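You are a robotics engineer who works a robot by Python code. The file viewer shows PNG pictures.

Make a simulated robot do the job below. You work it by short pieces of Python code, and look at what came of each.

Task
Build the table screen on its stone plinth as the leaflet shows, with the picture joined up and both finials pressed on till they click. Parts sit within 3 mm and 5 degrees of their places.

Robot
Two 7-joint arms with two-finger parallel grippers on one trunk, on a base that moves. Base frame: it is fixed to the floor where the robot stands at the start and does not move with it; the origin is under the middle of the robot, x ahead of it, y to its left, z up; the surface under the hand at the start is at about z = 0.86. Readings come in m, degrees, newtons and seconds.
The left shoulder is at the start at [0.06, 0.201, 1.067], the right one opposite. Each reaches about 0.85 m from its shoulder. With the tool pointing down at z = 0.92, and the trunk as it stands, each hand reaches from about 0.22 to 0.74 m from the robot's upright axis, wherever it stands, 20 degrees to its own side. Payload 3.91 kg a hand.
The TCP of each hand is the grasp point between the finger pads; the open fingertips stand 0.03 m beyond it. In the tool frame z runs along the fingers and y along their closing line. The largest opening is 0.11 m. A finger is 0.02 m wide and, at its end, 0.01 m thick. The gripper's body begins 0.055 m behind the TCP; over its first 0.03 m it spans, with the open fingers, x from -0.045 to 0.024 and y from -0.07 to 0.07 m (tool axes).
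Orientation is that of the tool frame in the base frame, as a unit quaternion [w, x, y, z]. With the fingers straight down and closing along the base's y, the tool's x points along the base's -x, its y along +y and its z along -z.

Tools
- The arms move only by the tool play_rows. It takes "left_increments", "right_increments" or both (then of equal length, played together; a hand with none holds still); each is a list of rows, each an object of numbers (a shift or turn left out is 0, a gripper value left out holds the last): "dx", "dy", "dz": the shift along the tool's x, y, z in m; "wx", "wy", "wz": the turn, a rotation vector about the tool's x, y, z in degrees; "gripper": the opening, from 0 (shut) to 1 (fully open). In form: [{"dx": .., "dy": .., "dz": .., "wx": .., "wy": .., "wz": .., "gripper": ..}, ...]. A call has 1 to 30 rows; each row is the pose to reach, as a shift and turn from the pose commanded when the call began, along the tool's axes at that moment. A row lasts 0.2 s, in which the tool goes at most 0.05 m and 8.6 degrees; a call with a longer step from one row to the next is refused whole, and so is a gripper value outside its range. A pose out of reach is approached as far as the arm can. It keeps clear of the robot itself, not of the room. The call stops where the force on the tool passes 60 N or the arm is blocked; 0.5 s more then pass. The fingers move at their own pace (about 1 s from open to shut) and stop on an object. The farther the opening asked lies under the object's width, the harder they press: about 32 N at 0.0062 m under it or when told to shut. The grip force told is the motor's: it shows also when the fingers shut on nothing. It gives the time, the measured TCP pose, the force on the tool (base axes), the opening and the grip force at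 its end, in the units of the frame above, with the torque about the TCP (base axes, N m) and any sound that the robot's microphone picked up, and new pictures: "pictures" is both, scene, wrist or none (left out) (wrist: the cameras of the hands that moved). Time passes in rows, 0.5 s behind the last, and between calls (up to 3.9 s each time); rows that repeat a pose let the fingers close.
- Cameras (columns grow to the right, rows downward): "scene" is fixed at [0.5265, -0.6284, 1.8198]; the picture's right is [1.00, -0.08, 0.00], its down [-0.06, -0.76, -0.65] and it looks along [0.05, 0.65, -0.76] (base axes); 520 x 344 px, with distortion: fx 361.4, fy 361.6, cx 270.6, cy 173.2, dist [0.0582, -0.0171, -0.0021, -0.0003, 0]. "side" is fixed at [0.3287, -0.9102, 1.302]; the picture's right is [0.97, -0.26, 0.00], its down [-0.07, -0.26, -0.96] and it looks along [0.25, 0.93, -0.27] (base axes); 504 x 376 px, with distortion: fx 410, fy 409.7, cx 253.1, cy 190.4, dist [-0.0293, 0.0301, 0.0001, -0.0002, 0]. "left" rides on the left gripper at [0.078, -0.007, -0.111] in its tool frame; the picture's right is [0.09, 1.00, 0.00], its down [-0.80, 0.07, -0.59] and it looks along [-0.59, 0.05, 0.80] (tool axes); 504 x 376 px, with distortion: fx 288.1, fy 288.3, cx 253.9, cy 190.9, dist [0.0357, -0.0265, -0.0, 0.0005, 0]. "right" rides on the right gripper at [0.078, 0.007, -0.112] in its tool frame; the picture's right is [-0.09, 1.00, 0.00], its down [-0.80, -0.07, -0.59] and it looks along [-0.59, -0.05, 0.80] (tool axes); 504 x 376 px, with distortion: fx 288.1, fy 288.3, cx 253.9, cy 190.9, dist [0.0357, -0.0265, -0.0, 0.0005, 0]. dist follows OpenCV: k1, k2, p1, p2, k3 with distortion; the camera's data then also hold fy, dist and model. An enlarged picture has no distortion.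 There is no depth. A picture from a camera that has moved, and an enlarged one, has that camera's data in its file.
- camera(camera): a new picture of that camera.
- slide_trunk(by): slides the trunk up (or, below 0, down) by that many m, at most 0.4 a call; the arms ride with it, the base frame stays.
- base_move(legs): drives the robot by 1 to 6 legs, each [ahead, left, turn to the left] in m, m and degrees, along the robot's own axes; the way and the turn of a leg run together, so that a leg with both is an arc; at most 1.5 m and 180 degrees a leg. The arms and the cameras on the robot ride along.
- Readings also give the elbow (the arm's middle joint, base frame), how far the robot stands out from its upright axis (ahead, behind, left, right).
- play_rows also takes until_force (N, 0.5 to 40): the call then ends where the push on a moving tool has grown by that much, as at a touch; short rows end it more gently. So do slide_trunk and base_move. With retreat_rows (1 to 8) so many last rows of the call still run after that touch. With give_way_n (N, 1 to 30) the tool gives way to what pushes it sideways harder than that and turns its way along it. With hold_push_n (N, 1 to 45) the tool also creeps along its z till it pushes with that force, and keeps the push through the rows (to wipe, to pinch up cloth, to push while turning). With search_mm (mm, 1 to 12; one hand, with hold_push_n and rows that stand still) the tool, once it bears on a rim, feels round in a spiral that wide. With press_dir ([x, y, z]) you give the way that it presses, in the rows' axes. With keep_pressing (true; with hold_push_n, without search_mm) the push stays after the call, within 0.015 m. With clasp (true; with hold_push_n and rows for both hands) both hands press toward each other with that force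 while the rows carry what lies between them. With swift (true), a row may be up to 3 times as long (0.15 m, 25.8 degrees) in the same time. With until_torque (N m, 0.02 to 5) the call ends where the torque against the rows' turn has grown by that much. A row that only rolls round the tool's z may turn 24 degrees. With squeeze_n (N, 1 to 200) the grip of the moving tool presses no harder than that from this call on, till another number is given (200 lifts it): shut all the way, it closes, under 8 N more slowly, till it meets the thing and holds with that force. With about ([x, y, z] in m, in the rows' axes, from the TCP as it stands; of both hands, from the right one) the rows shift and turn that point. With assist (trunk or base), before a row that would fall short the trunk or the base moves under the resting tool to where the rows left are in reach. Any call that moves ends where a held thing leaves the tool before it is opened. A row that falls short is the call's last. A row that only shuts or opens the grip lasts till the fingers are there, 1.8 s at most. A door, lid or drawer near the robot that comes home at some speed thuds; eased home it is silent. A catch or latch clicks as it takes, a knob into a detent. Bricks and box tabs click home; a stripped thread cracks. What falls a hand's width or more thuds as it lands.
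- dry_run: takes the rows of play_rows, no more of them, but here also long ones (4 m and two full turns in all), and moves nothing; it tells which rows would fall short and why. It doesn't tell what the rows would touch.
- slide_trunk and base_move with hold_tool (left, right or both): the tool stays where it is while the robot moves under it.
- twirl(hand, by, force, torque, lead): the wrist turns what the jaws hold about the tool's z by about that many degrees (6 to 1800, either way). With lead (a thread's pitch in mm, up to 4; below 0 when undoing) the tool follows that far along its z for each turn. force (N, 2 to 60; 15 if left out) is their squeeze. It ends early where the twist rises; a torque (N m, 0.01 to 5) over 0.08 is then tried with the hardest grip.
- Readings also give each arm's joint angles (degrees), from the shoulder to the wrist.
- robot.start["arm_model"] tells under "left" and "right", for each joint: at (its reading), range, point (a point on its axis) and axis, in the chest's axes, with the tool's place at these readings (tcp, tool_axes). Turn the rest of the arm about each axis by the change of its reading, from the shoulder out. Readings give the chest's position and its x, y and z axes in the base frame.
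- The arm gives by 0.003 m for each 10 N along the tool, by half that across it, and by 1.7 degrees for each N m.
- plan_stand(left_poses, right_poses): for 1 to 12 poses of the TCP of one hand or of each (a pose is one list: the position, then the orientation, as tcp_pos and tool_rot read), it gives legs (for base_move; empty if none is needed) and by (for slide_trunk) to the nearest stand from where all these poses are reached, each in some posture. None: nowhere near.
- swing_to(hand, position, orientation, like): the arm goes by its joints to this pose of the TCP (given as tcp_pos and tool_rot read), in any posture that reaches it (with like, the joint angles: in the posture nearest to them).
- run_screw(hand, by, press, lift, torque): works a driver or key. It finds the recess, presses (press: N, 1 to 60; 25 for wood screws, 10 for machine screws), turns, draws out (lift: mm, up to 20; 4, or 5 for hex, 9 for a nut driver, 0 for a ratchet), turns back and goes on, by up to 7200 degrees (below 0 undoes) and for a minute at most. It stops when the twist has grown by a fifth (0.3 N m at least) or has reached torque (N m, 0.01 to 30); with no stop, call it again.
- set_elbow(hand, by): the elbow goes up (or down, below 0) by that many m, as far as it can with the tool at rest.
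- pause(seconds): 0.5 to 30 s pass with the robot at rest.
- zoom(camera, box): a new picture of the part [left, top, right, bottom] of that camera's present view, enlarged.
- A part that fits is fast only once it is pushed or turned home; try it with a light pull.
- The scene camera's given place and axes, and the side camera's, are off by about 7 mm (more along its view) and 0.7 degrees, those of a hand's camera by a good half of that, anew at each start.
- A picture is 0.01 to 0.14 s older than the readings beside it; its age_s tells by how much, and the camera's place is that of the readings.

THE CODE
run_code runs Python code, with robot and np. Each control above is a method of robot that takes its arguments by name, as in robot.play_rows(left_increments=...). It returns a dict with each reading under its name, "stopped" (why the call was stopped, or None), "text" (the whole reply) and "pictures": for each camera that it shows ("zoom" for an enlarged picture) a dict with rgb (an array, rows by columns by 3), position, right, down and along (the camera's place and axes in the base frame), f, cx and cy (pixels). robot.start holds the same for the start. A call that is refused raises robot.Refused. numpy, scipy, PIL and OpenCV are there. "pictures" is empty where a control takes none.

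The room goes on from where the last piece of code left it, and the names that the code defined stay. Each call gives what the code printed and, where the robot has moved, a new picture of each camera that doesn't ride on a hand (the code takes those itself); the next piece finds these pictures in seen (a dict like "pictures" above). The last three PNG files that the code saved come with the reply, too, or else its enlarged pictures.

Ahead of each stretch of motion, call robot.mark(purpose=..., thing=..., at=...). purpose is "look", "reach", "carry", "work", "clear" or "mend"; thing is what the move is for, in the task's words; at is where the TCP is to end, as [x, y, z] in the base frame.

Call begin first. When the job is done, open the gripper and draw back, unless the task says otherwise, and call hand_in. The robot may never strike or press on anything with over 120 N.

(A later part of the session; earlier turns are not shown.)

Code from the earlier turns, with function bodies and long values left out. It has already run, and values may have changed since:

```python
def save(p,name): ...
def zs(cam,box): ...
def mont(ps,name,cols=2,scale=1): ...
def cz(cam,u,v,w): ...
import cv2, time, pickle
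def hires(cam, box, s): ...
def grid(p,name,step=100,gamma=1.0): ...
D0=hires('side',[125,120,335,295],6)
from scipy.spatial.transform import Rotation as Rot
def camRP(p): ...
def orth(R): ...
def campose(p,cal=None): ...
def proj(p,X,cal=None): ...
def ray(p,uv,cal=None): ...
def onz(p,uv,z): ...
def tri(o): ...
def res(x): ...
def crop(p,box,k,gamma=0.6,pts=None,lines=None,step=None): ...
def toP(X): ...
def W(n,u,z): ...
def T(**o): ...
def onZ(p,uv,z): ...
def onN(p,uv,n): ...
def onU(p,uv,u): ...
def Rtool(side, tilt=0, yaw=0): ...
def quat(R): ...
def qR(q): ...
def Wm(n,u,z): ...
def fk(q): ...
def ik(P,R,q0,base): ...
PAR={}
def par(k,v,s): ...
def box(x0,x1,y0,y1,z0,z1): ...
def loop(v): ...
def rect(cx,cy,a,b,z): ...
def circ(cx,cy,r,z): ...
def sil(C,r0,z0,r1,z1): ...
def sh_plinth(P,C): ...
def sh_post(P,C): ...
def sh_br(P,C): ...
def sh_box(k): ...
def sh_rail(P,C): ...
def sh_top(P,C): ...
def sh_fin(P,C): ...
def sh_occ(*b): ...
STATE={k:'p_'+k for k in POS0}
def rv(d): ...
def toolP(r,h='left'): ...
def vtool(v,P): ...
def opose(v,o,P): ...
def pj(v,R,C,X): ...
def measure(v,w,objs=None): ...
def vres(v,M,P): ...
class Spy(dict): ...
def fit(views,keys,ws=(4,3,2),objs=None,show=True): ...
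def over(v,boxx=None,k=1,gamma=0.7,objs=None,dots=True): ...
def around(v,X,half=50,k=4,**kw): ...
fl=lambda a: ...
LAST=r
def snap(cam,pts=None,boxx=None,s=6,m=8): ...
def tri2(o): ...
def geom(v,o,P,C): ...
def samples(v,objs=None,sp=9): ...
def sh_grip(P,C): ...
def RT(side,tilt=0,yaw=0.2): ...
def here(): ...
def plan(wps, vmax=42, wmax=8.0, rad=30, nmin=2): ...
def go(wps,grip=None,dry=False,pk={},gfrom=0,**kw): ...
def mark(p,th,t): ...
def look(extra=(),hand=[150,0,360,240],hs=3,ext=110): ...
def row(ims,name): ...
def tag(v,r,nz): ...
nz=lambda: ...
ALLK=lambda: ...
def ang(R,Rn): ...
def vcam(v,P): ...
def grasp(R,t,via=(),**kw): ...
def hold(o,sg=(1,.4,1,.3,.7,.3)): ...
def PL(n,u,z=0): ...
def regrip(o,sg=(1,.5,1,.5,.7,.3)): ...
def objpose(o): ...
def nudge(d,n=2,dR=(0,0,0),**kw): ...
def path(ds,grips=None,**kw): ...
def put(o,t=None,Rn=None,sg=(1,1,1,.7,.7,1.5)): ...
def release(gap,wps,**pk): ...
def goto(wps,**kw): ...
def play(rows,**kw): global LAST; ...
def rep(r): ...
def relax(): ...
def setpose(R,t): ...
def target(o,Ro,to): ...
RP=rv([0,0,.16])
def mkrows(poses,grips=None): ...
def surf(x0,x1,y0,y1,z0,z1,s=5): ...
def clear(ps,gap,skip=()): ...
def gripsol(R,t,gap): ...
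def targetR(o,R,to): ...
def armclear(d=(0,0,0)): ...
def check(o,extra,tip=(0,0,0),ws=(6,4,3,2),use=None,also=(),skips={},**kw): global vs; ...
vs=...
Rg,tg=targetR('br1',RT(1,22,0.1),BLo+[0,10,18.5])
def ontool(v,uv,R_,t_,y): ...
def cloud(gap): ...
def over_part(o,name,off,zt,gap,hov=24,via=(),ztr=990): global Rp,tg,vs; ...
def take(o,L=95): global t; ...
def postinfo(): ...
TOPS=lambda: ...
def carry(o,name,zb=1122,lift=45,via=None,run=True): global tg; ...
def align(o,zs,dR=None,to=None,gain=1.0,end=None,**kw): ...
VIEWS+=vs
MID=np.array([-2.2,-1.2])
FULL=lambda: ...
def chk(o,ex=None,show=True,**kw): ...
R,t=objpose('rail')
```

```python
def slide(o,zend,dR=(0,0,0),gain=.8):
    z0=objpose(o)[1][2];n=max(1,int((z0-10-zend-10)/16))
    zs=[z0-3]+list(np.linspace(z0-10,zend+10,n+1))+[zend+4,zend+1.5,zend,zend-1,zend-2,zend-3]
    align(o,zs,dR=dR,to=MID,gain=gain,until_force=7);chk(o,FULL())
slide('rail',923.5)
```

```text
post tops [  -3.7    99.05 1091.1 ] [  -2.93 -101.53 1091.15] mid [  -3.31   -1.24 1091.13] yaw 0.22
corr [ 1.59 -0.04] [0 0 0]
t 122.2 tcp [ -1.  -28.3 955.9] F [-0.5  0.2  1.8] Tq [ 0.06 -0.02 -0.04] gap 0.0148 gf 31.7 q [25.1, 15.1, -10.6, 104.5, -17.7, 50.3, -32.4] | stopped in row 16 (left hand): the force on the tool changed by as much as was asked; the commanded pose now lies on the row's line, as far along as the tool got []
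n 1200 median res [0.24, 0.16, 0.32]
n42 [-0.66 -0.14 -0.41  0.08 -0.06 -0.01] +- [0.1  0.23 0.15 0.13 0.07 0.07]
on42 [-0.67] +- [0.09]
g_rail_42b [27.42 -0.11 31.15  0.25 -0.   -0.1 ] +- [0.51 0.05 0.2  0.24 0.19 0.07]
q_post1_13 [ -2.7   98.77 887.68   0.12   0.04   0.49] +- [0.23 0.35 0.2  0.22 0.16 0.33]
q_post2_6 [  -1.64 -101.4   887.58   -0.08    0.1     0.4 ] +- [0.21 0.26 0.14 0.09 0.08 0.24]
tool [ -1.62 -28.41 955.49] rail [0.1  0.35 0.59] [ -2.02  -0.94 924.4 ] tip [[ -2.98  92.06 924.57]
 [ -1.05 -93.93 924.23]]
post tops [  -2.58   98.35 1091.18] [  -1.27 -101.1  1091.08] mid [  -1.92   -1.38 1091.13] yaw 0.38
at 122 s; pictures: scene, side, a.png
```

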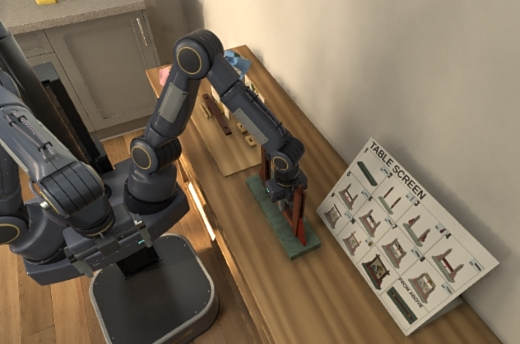

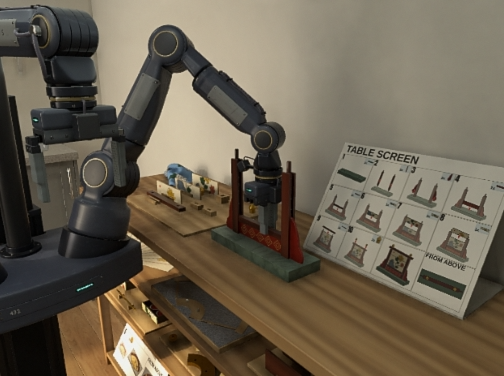

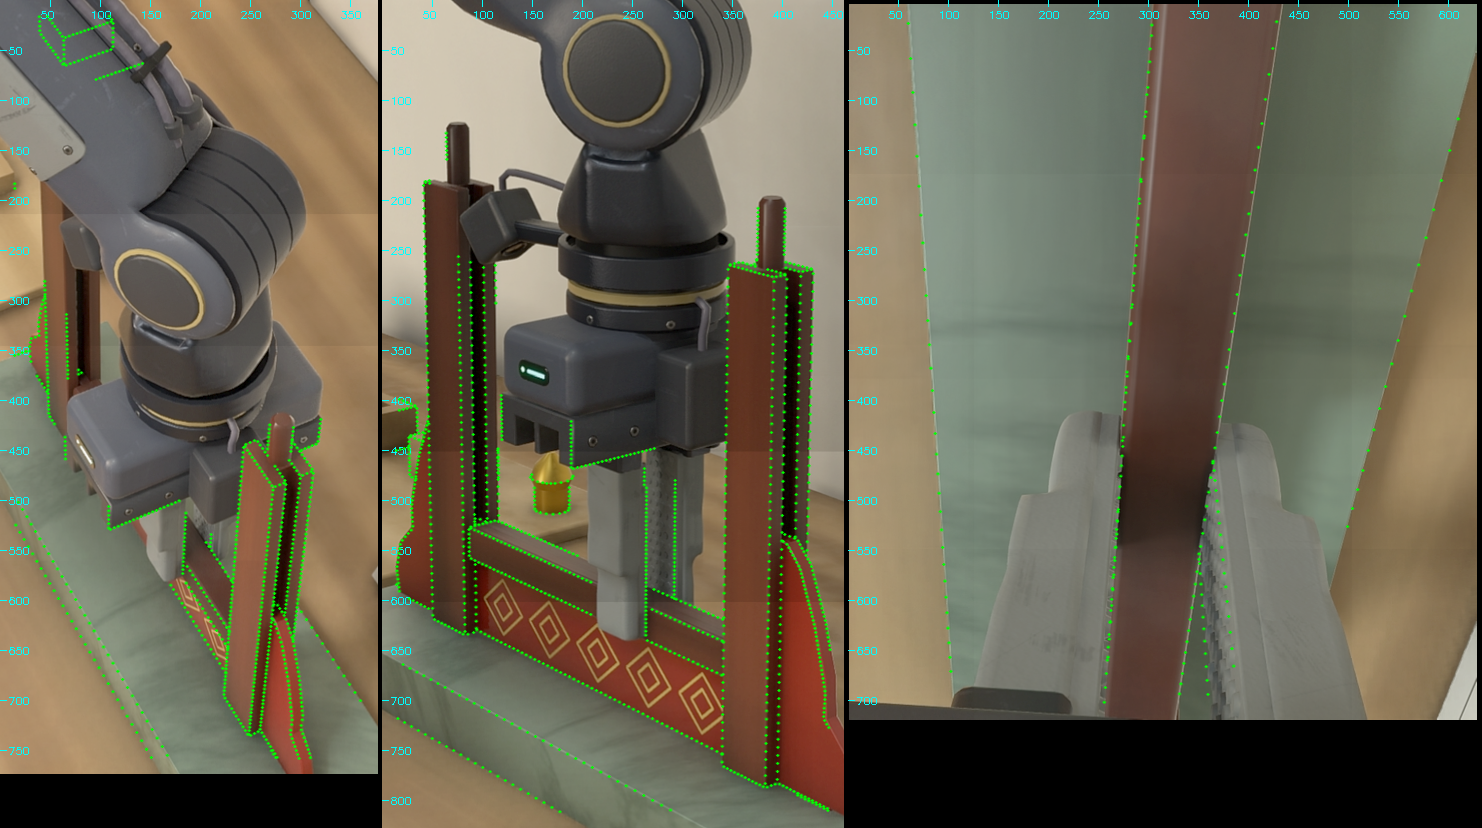

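```python
def face(v,o,k=4):
    d=PAR['p_'+o];R=rv(d[3:]);a,b,h=PAR['d_'+o]
    uu,zz=np.meshgrid(np.arange(93,-93,-1/k),np.arange(h,0,-1/k));X=np.stack([np.full_like(uu,-a/2),uu,zz],-1)@R.T+d[:3]
    Rc,C=vcam(v,PAR);p=pj(v,Rc,C,X).astype(np.float32);return cv2.remap(v['rgb'],p[...,0],p[...,1],cv2.INTER_CUBIC)
Dt=snap('side',[(0,460,860),(0,660,930),(180,460,860),(180,660,930)])
lf=cz('side',399,261,30)
row([np.concatenate([face(v,o,3) for o in('s3','s2','s1')]) for v in (Dt,D0)]+[(255*(lf['rgb']/255.)**.6).astype(np.uint8)],'a.png')
```

```text
at 122 s; pictures: a.png
```

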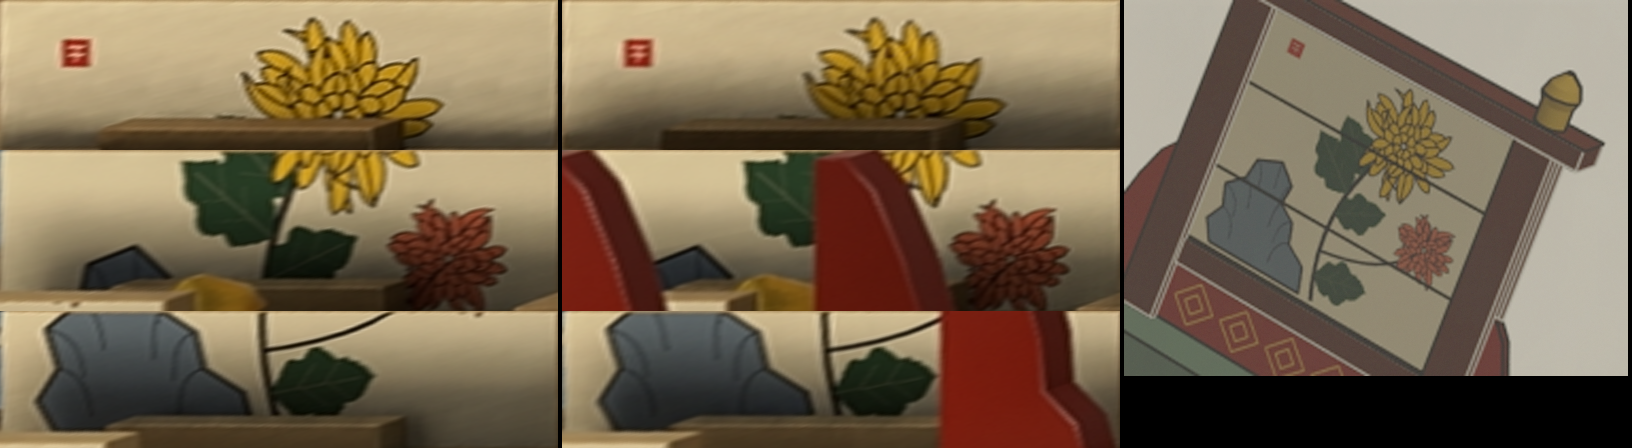

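```python
put('rail');relax();R,t=here()
w1=np.array([92,t[1],t[2]+85])
print(clear(plan([(R,t+[0,0,75]),(R,w1)],rad=30),30))
mark('clear','lower rail',w1)
release(30,[(R,t+[0,0,75]),(R,w1)],rad=30,vmax=30)
over_part('s1','bottom picture strip',-25,926,22,hov=27,ztr=1020)
```

```text
clearance {('post1', 'cam'): (11.6, 0), ('post2', 'body'): (15.1, 3), ('post2', 'wrist'): (21.0, 0), ('apron', 'fing'): (13.1, 0), ('rail', 'fing'): (7.0, 0)}
7.0
t 124.8 tcp [  93.2  -28.  1042.4] F [-0.4  0.5  0.2] Tq [-0.05  0.01 -0.02] gap 0.03 gf 0.1 q [30.5, 16.4, -12.3, 81.0, -12.1, 69.6, -46.6] | None []
clearance {('s1', 'fing'): (8.2, 17), ('fin2', 'fing'): (6.9, 17), ('h1', 'fing'): (15.0, 17)}
18 every row is in reach
t 129.5 tcp [ 94.5 535.3 954.1] F [-0.   0.2  0.2] Tq [-0.   -0.01  0.02] gap 0.0216 gf 0.1 q [95.5, 28.9, -43.0, 80.6, 36.3, 65.6, -151.8] | None []
n 608 median res [0.2, 0.14, 0.35]
n44 [ 0.03 -0.1  -0.21 -0.12 -0.1   0.22] +- [0.07 0.17 0.18 0.15 0.07 0.05]
on44 [0.24] +- [0.07]
[ 94.5417 535.1866 953.886 ] [ 93.9117 535.7383 953.0002] [-0.19 -0.    0.25]
at 130 s; pictures: scene, side, a.png
```

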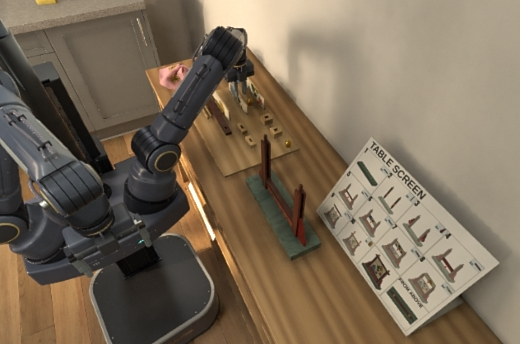

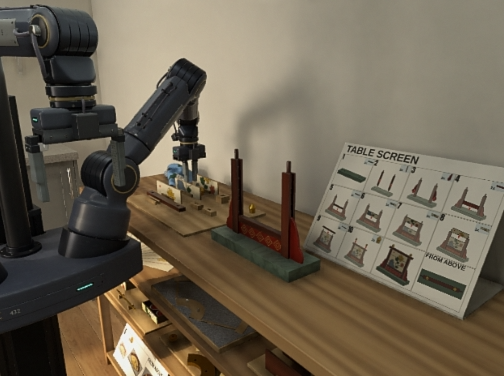

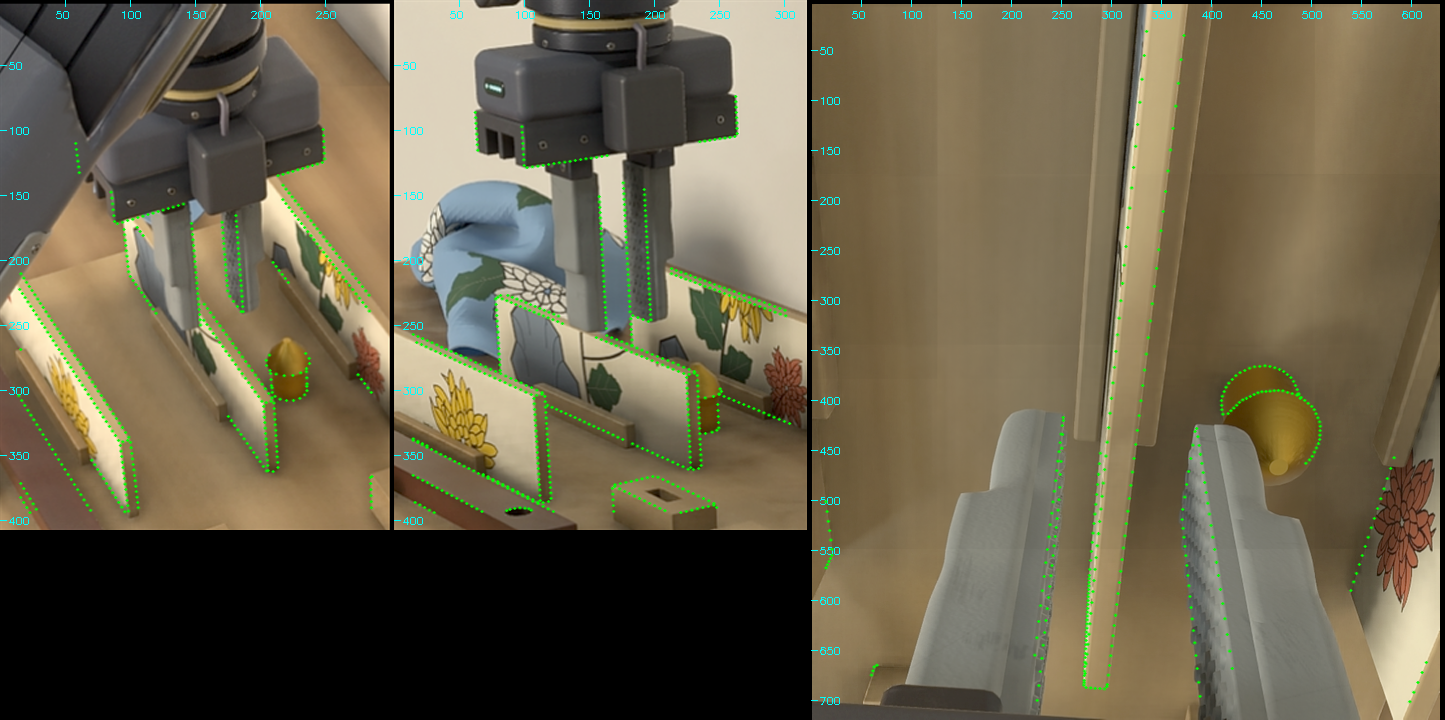

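```python
VIEWS+=vs
for o in('post1','post2'): PAR[STATE[o]][3:5]=0
def carry(o,name,zb=1122,lift=45,via=None,yaw=0.3):
    global tg
    t=here()[1];Rn,bn=objpose(o);dR=RP@Rn.T;w=np.degrees(Rot.from_matrix(dR@here()[0]@RT(1,0,.16).T).as_rotvec());print('grasp angle',w)
    relax();Rg=rv([np.clip(w[0],-.5,.5),0,0])@RT(1,0,yaw)
    Rg,tg=targetR(o,Rg,np.r_[MID,zb])
    wp=[(here()[0],t+[0,0,lift]),(Rg,via if via is not None else (tg[0]+(t[0]-tg[0])*.3,270,tg[2]+20)),(Rg,tg+[0,0,24]),(Rg,tg)]
    ps=[(here()[0],t+[0,0,3])]+plan(wp,rad=28,vmax=38)
    cl=clear(ps[2:],LAST['left_finger_gap']*1000);dr=robot.dry_run(left_increments=mkrows(ps))['text'];print(len(ps),dr)
    if cl>2 and dr.startswith('every'):
        mark('carry',name,tg);play(mkrows(ps));setpose(*ps[-1])
        chk(o,ws=(10,6,4,3,2));armclear()
take('s1');carry('s1','bottom picture strip',lift=55)
```

```text
t 131.3 tcp [ 93.6 536.4 925.3] F [-0.8  0.7 -0.1] Tq [-0.03  0.02  0.01] gap 0.0046 gf 31.6 q [96.5, 31.6, -41.3, 81.7, 38.2, 62.3, -153.1] | None []
g_s1_46 [24.9997 -0.022  57.7002  0.      0.      0.    ]
n 467 median res [0.16, 0.18, 0.28]
n46 [ 0.54  0.23 -0.16 -0.1  -0.12 -0.04] +- [0.1  0.15 0.21 0.15 0.09 0.09]
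on46 [-0.06] +- [0.08]
g_s1_46b [24.58  0.12 56.91  0.01  0.19 -0.08] +- [0.4  0.24 0.29 0.3  0.2  0.08]
tool [ 94.12 536.66 925.14] s1 [0.05 0.18 0.46] [ 93.95 561.11 868.18] tip [ 93.95 561.11 868.18]
grasp angle [-0.1854 -0.0461 -0.0765]
clearance {}
23 every row is in reach
t 136.8 tcp [  -2.6  -26.  1179.5] F [ 0.6 -0.2 -1.1] Tq [-0.03 -0.03 -0.02] gap 0.0046 gf 32.2 q [49.2, 2.2, 28.0, 79.5, -19.6, 90.8, -30.6] | None []
n 1023 median res [0.19, 0.15, 0.19]
n47 [ 0.44 -1.07  0.23 -0.16 -0.09 -0.01] +- [0.08 0.13 0.11 0.08 0.02 0.05]
on47 [-0.04] +- [0.07]
g_s1_47b [23.78 -0.31 56.5   0.15  0.2  -0.04] +- [0.19 0.05 0.13 0.08 0.1  0.06]
q_post1_13 [ -2.76  99.04 887.63  -0.02  -0.     0.33] +- [0.19 0.34 0.17 0.13 0.08 0.27]
q_post2_6 [  -1.81 -101.46  887.72    0.03   -0.     -0.22] +- [0.36 0.39 0.15 0.12 0.11 0.38]
tool [  -2.16  -27.03 1179.73] s1 [0.   0.35 0.44] [  -2.79   -3.44 1123.15] tip [[  -3.51   89.56 1123.16]
 [  -2.08  -96.44 1123.15]]
post tops [  -2.77   99.12 1091.13] [  -1.81 -101.58 1091.22] mid [  -2.29   -1.23 1091.17] yaw 0.27
pin -100 to forearm axis 277.9 s 1.0
pin 100 to forearm axis 273.6 s 0.65
[-163.071   245.1707 1380.9   ] [  -1.5642  -26.3445 1384.728 ]
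at 137 s; pictures: scene, side, a.png
```

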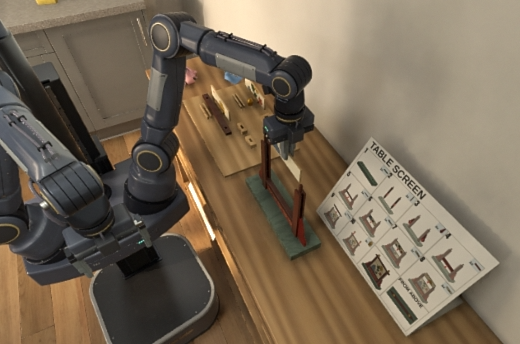

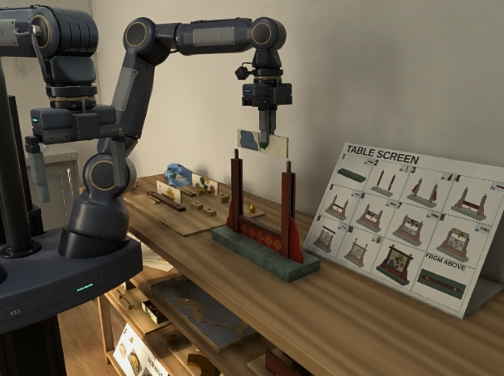

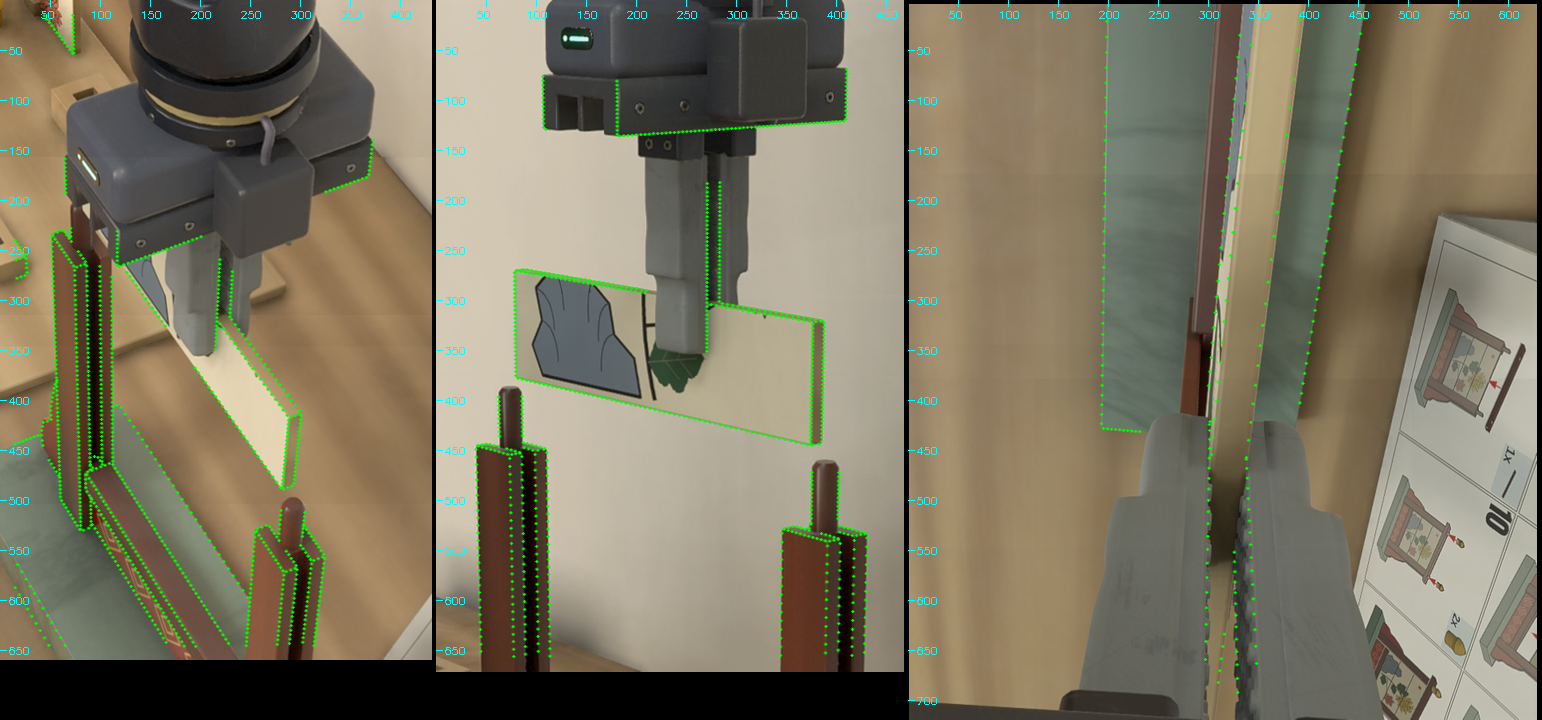

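```python
def enter(o):
    z0=objpose(o)[1][2]
    align(o,[z0-1,1118.5,1113,1105,1098,1094.5,1093.2]);chk(o,show=False)
    R,t=objpose(o);a,b=postinfo();e=(a+b)[:2]/2-t[:2]
    if np.abs(e).max()>1.6: print('too far');return False
    z0=t[2]
    r=align(o,[z0-.3,min(z0-.8,1092.5),1091.6,1090.7,1089.3,1087,1083,1078],until_force=3);chk(o)
    return r['stopped'] is None
ok=enter('s1');print(ok)
```

```text
post tops [  -2.77   99.12 1091.13] [  -1.81 -101.58 1091.22] mid [  -2.29   -1.23 1091.17] yaw 0.27
corr [0.5  2.21] [ 0.    0.   -0.17]
t 138.7 tcp [  -3.8  -22.6 1149.2] F [ 0.5  0.3 -0.1] Tq [-0.02 -0.03 -0.01] gap 0.0046 gf 32.0 q [50.2, 1.5, 26.5, 85.5, -19.1, 84.7, -31.5] | None []
n 954 median res [0.22, 0.18, 0.18]
n48 [ 1.49 -0.48  0.5   0.08  0.17  0.18] +- [0.1  0.15 0.14 0.08 0.02 0.06]
on48 [-0.07] +- [0.08]
g_s1_48b [24.04 -0.32 56.41  0.18  0.29 -0.11] +- [0.21 0.05 0.17 0.08 0.1  0.07]
q_post1_13 [ -2.76  99.08 887.59  -0.03   0.     0.29] +- [0.19 0.35 0.2  0.16 0.11 0.29]
q_post2_6 [  -1.75 -101.46  887.67    0.     -0.     -0.17] +- [0.36 0.4  0.15 0.13 0.11 0.37]
tool [  -2.33  -23.12 1149.7 ] s1 [-0.02  0.13  0.29] [  -2.64    0.62 1093.16] tip [[  -3.12   93.62 1093.14]
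 [  -2.17  -92.38 1093.19]]
post tops [  -2.75   99.17 1091.09] [  -1.76 -101.47 1091.17] mid [  -2.25   -1.15 1091.13] yaw 0.28
post tops [  -2.75   99.17 1091.09] [  -1.76 -101.47 1091.17] mid [  -2.25   -1.15 1091.13] yaw 0.28
too far
False
at 139 s; pictures: scene, side, 598_zoom.png, 599_zoom.png, 600_zoom.png
```

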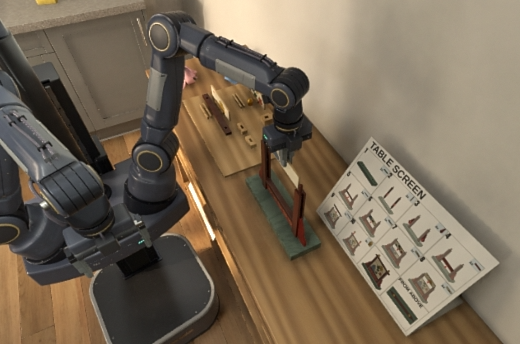

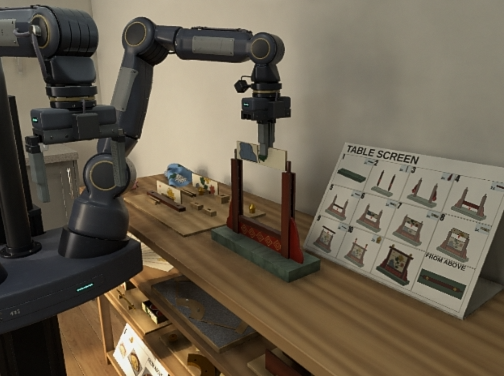

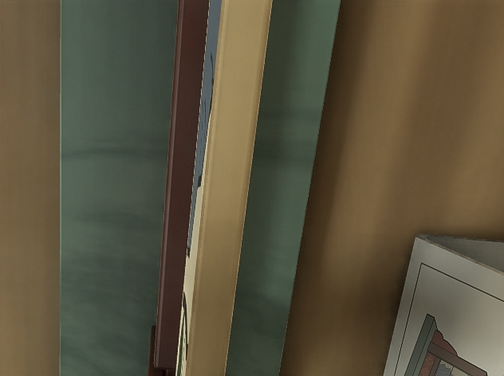

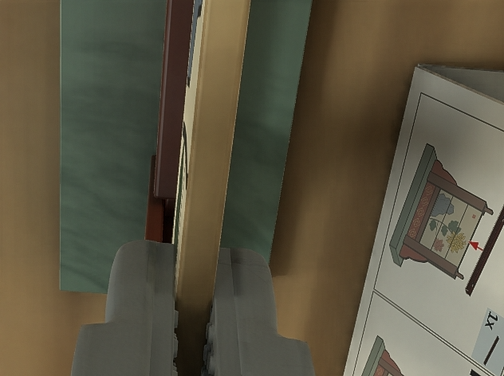

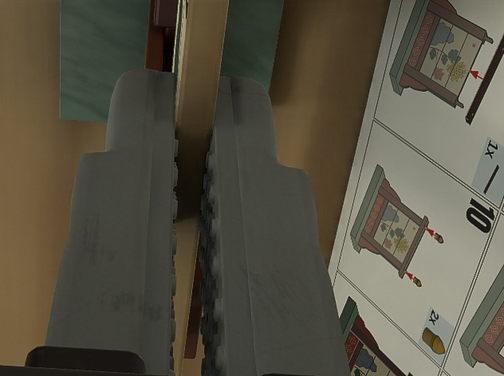

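```python
r=align('s1',[1093.1,1092.7,1092,1091,1089.5,1087,1083,1078],until_force=3);chk('s1')
```

```text
post tops [  -2.75   99.17 1091.09] [  -1.76 -101.47 1091.17] mid [  -2.25   -1.15 1091.13] yaw 0.28
corr [ 0.39 -1.77] [ 0.    0.   -0.01]
t 140.8 tcp [  -3.4  -24.7 1134.2] F [-0.5  0.2 -0.6] Tq [-0.01 -0.01  0.  ] gap 0.0046 gf 31.9 q [50.1, 2.1, 26.1, 87.6, -19.5, 82.0, -31.0] | None []
n 909 median res [0.22, 0.15, 0.19]
n49 [ 0.09 -0.24 -0.44 -0.05  0.07 -0.08] +- [0.1  0.17 0.16 0.12 0.02 0.05]
on49 [-0.02] +- [0.08]
g_s1_49b [23.89 -0.31 56.42  0.21  0.19 -0.07] +- [0.26 0.05 0.19 0.08 0.13 0.06]
q_post1_13 [ -2.76  99.06 887.59  -0.03  -0.01   0.24] +- [0.19 0.35 0.2  0.17 0.12 0.3 ]
q_post2_6 [  -1.94 -101.48  887.7    -0.03   -0.27   -0.08] +- [0.36 0.4  0.15 0.13 0.11 0.38]
tool [  -3.27  -24.91 1133.76] s1 [-0.08  0.03 -0.  ] [  -3.34   -1.28 1077.22] tip [[  -3.34   91.72 1077.1 ]
 [  -3.35  -94.28 1077.35]]
post tops [  -2.8    99.17 1091.09] [  -2.91 -101.39 1091.2 ] mid [  -2.85   -1.11 1091.15] yaw -0.03
at 141 s; pictures: scene, side, a.png
```

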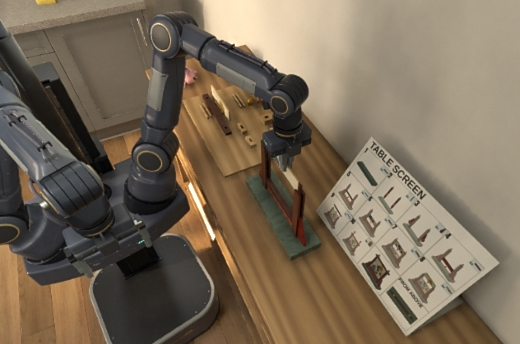

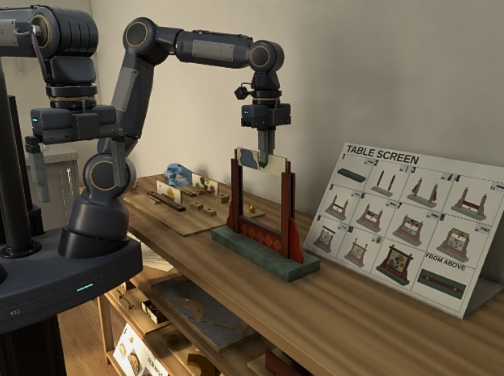

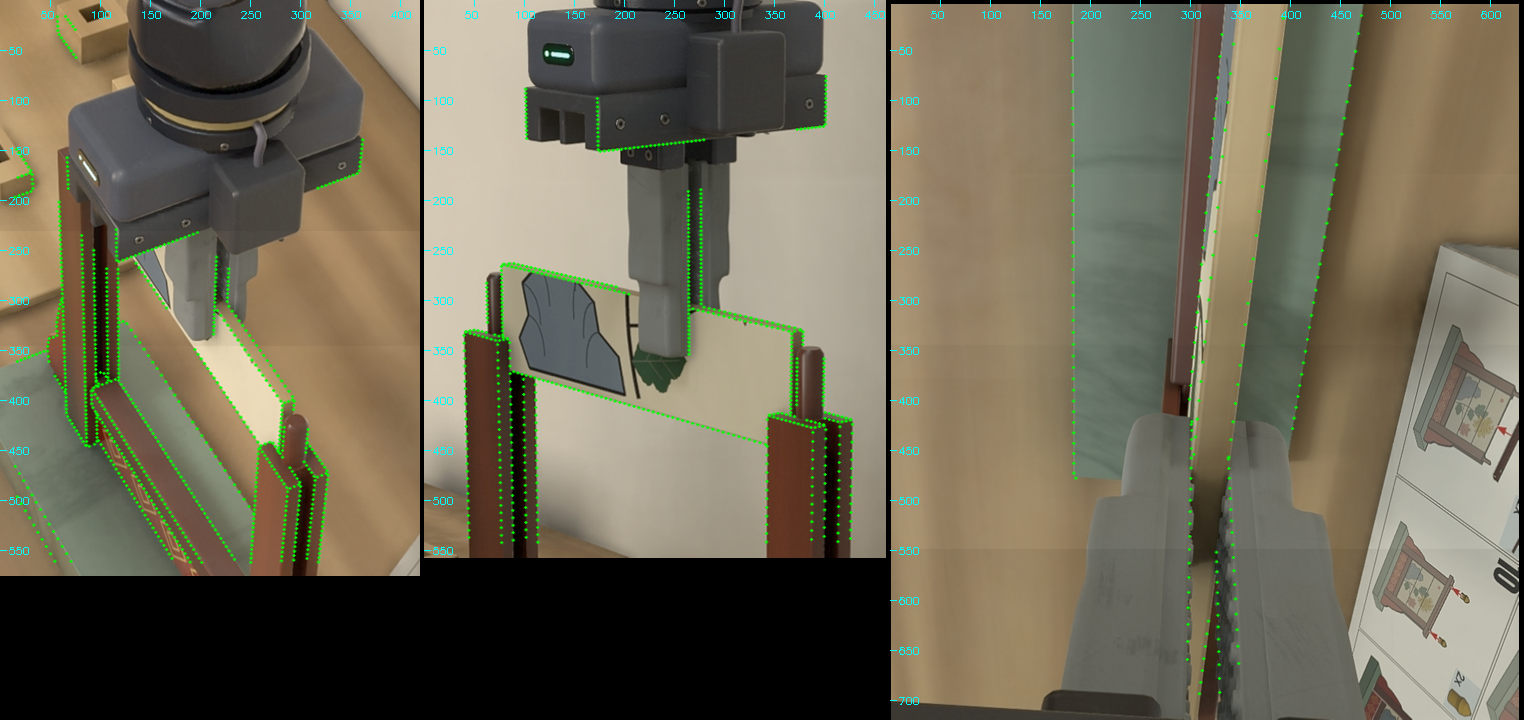

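```python
MID=np.array([-2.35,-1.2])
slide('s1',939.3,dR=(0,0,.1))
```

```text
post tops [  -2.8    99.17 1091.09] [  -2.91 -101.39 1091.2 ] mid [  -2.85   -1.11 1091.15] yaw -0.03
corr [0.99 0.08] [0.  0.  0.1]
t 147.9 tcp [ -2.  -25.2 996.9] F [ 1.1 -0.1  1.3] Tq [ 0.07  0.   -0.02] gap 0.0046 gf 32.6 q [54.5, 11.1, 25.6, 102.6, -26.1, 59.3, -25.5] | stopped in row 15 (left hand): the force on the tool changed by as much as was asked; the commanded pose now lies on the row's line, as far along as the tool got []
n 1309 median res [0.24, 0.18, 0.22]
n50 [-0.35 -0.4  -0.67 -0.09  0.09 -0.09] +- [0.11 0.18 0.2  0.12 0.06 0.06]
on50 [-0.03] +- [0.09]
g_s1_50b [23.9  -0.31 56.35  0.24  0.1  -0.11] +- [1.   0.05 0.22 0.08 0.16 0.08]
q_post1_13 [ -2.6   99.03 887.63  -0.06  -0.02   0.15] +- [0.2  0.32 0.17 0.18 0.12 0.31]
q_post2_6 [  -1.54 -101.52  887.55   -0.12   -0.01    0.24] +- [0.21 0.26 0.15 0.1  0.08 0.23]
tool [ -2.32 -25.64 996.23] s1 [-0.05  0.05  0.43] [ -2.55  -1.9  939.82] tip [[ -3.24  91.1  939.74]
 [ -1.85 -94.89 939.9 ]]
post tops [  -2.68   99.25 1091.13] [  -1.57 -101.09 1091.05] mid [  -2.13   -0.92 1091.09] yaw 0.32
at 148 s; pictures: scene, side, a.png
```

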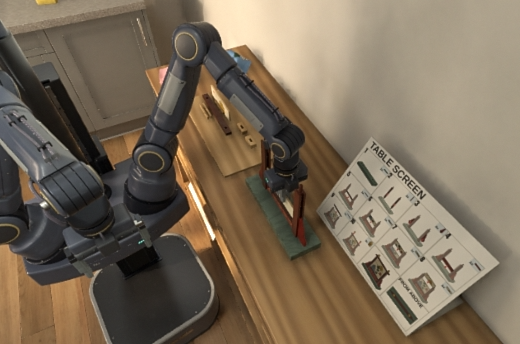

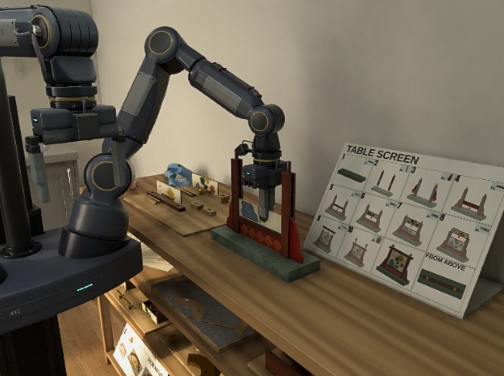

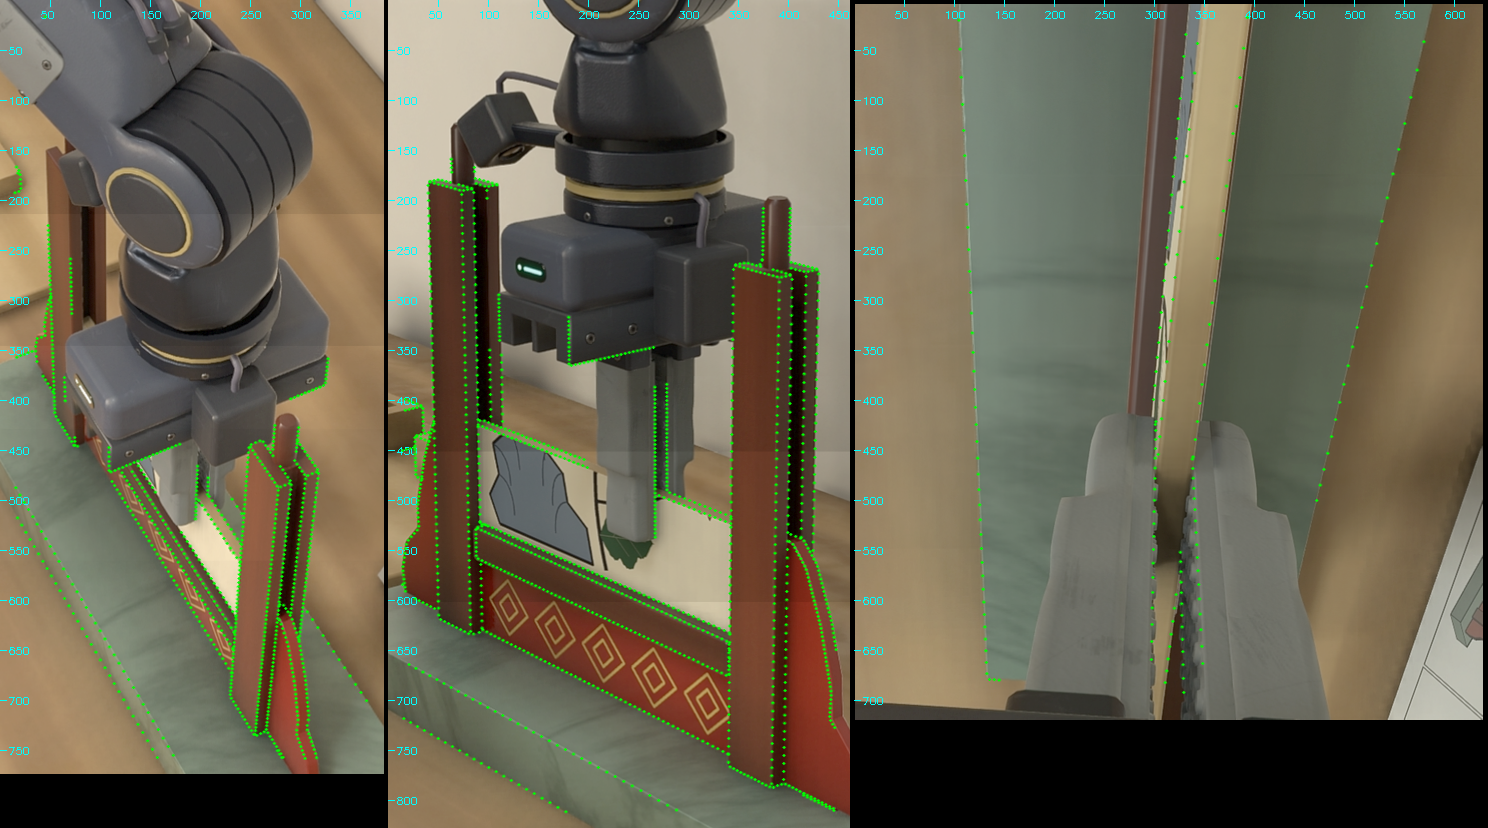

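```python
put('s1');relax();R,t=here()
w1=np.array([92,t[1],t[2]+55])
print(clear(plan([(R,t+[0,0,52]),(R,w1)],rad=22),22))
mark('clear','bottom picture strip',w1)
release(22,[(R,t+[0,0,52]),(R,w1)],rad=22,vmax=30)
over_part('s2','middle picture strip',-10,934,22,hov=27,ztr=1020)
```

```text
clearance {('post1', 'cam'): (17.5, 0), ('post2', 'body'): (17.9, 2), ('s1', 'fing'): (8.0, 0)}
8.0
t 150.3 tcp [  94.3  -23.5 1052.9] F [-0.6  0.2  0. ] Tq [-0.01 -0.02 -0.03] gap 0.0219 gf 0.0 q [56.8, 16.0, 22.4, 80.4, -23.2, 73.6, -39.1] | None []
clearance {('s2', 'fing'): (8.2, 17), ('fin2', 'fing'): (17.9, 17), ('h2', 'fing'): (23.0, 17)}
18 every row is in reach
t 154.4 tcp [169.  552.9 962.9] F [-0.1  0.   0. ] Tq [0.   0.   0.01] gap 0.0219 gf 0.0 q [116.1, 34.1, -8.1, 58.8, 16.3, 70.6, -133.0] | None []
n 456 median res [0.22, 0.11, 0.34]
n52 [ 0.32  0.32 -0.77  0.06  0.    0.29] +- [0.07 0.17 0.21 0.13 0.07 0.03]
on52 [0.] +- [0.07]
[169.3252 553.2586 962.1325] [168.9156 551.0499 960.999 ] [-0.07 -0.22  0.25]
at 154 s; pictures: scene, side, a.png
```

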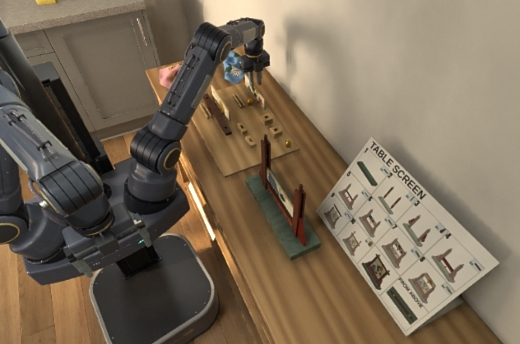

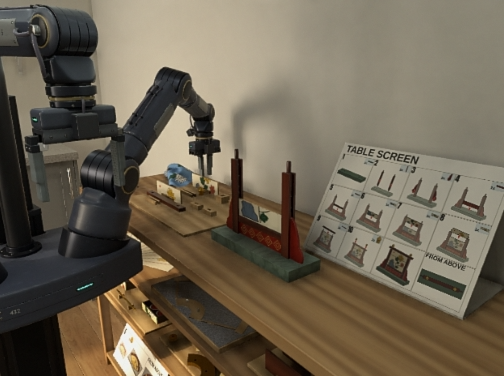

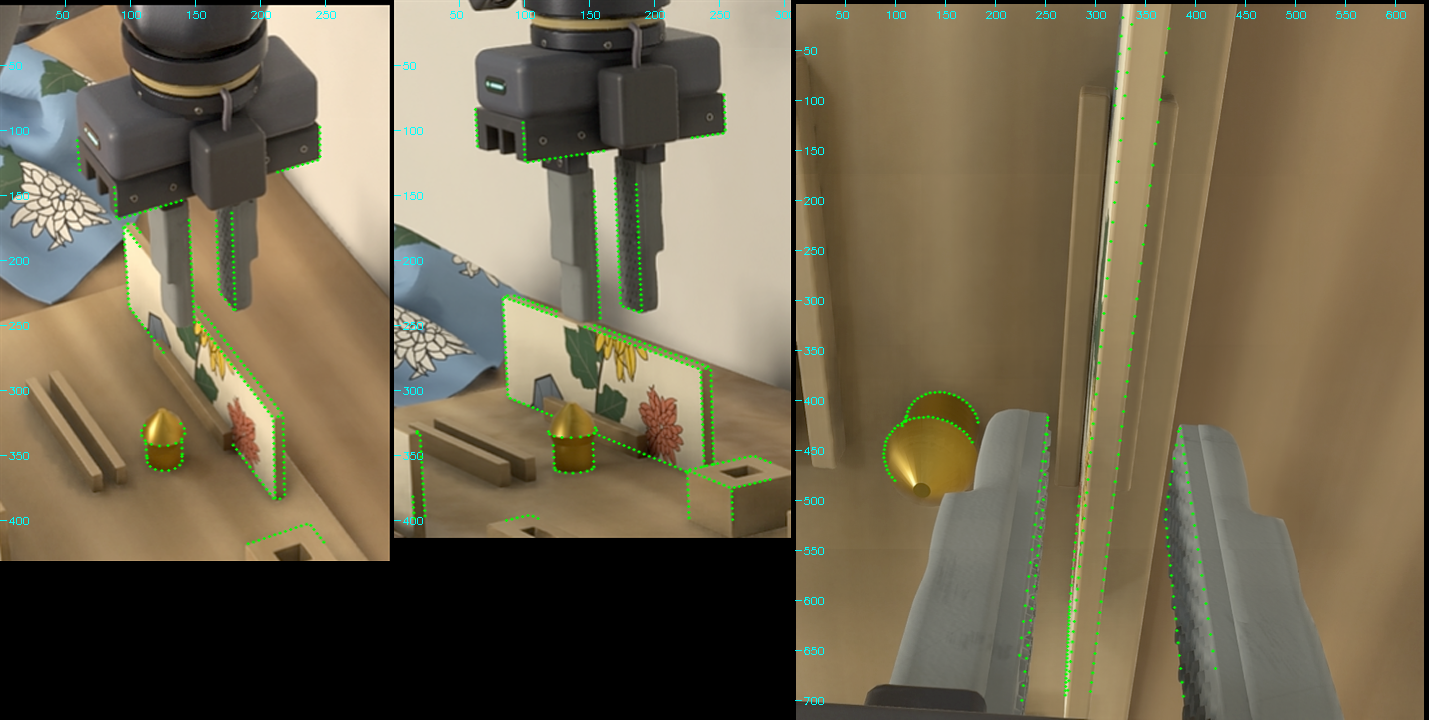

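```python
VIEWS+=vs
for o in('post1','post2'): PAR[STATE[o]][3:5]=0
take('s2');carry('s2','middle picture strip',lift=62)
```

```text
t 156.7 tcp [168.7 548.3 932.4] F [-0.5  0.8 -0.9] Tq [0.02 0.05 0.01] gap 0.0048 gf 31.8 q [115.2, 35.9, -7.8, 60.9, 16.3, 66.7, -132.9] | None []
g_s2_54 [10.0045  0.0175 65.5165  0.      0.      0.    ]
n 340 median res [0.22, 0.14, 0.18]
n54 [ 1.    1.48  1.13 -0.13 -0.03  0.2 ] +- [0.1  0.15 0.21 0.15 0.1  0.1 ]
on54 [-0.14] +- [0.08]
g_s2_54b [10.97  0.21 65.07  0.    0.1   0.13] +- [0.37 0.12 0.28 0.12 0.18 0.09]
tool [169.7  549.78 933.53] s2 [-0.02 -0.05  0.32] [169.85 560.61 868.43] tip [169.85 560.61 868.43]
grasp angle [-0.1106  0.0226  0.1336]
clearance {}
23 every row is in reach
t 162.3 tcp [  -1.8  -11.7 1186.3] F [-0.4 -1.5 -0.7] Tq [0. 0. 0.] gap 0.0048 gf 32.0 q [89.6, -0.6, 65.3, 80.6, -17.8, 90.9, -33.5] | None []
n 1125 median res [0.21, 0.15, 0.33]
n55 [-0.12 -0.48  0.29 -0.2   0.13  0.16] +- [0.08 0.14 0.1  0.08 0.02 0.06]
on55 [-0.09] +- [0.07]
g_s2_55b [10.48 -0.07 64.82  0.17  0.2   0.16] +- [0.2  0.06 0.12 0.08 0.09 0.06]
q_post1_13 [ -2.62  99.05 887.6   -0.05   0.03   0.2 ] +- [0.2  0.34 0.17 0.12 0.08 0.27]
q_post2_6 [  -1.78 -101.48  887.7     0.05    0.01   -0.19] +- [0.35 0.39 0.15 0.12 0.11 0.37]
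tool [  -1.87  -12.17 1186.59] s2 [0.04 0.03 0.26] [  -1.88   -1.88 1121.74] tip [[  -2.3    91.12 1121.8 ]
 [  -1.46  -94.88 1121.69]]
post tops [  -2.53   99.22 1091.1 ] [  -1.73 -101.65 1091.2 ] mid [  -2.13   -1.21 1091.15] yaw 0.23
pin -100 to forearm axis 288.7 s 1.0
pin 100 to forearm axis 279.8 s 0.69
[-175.927   248.8939 1387.1   ] [  -2.3062  -11.5773 1391.591 ]
at 162 s; pictures: scene, side, a.png
```

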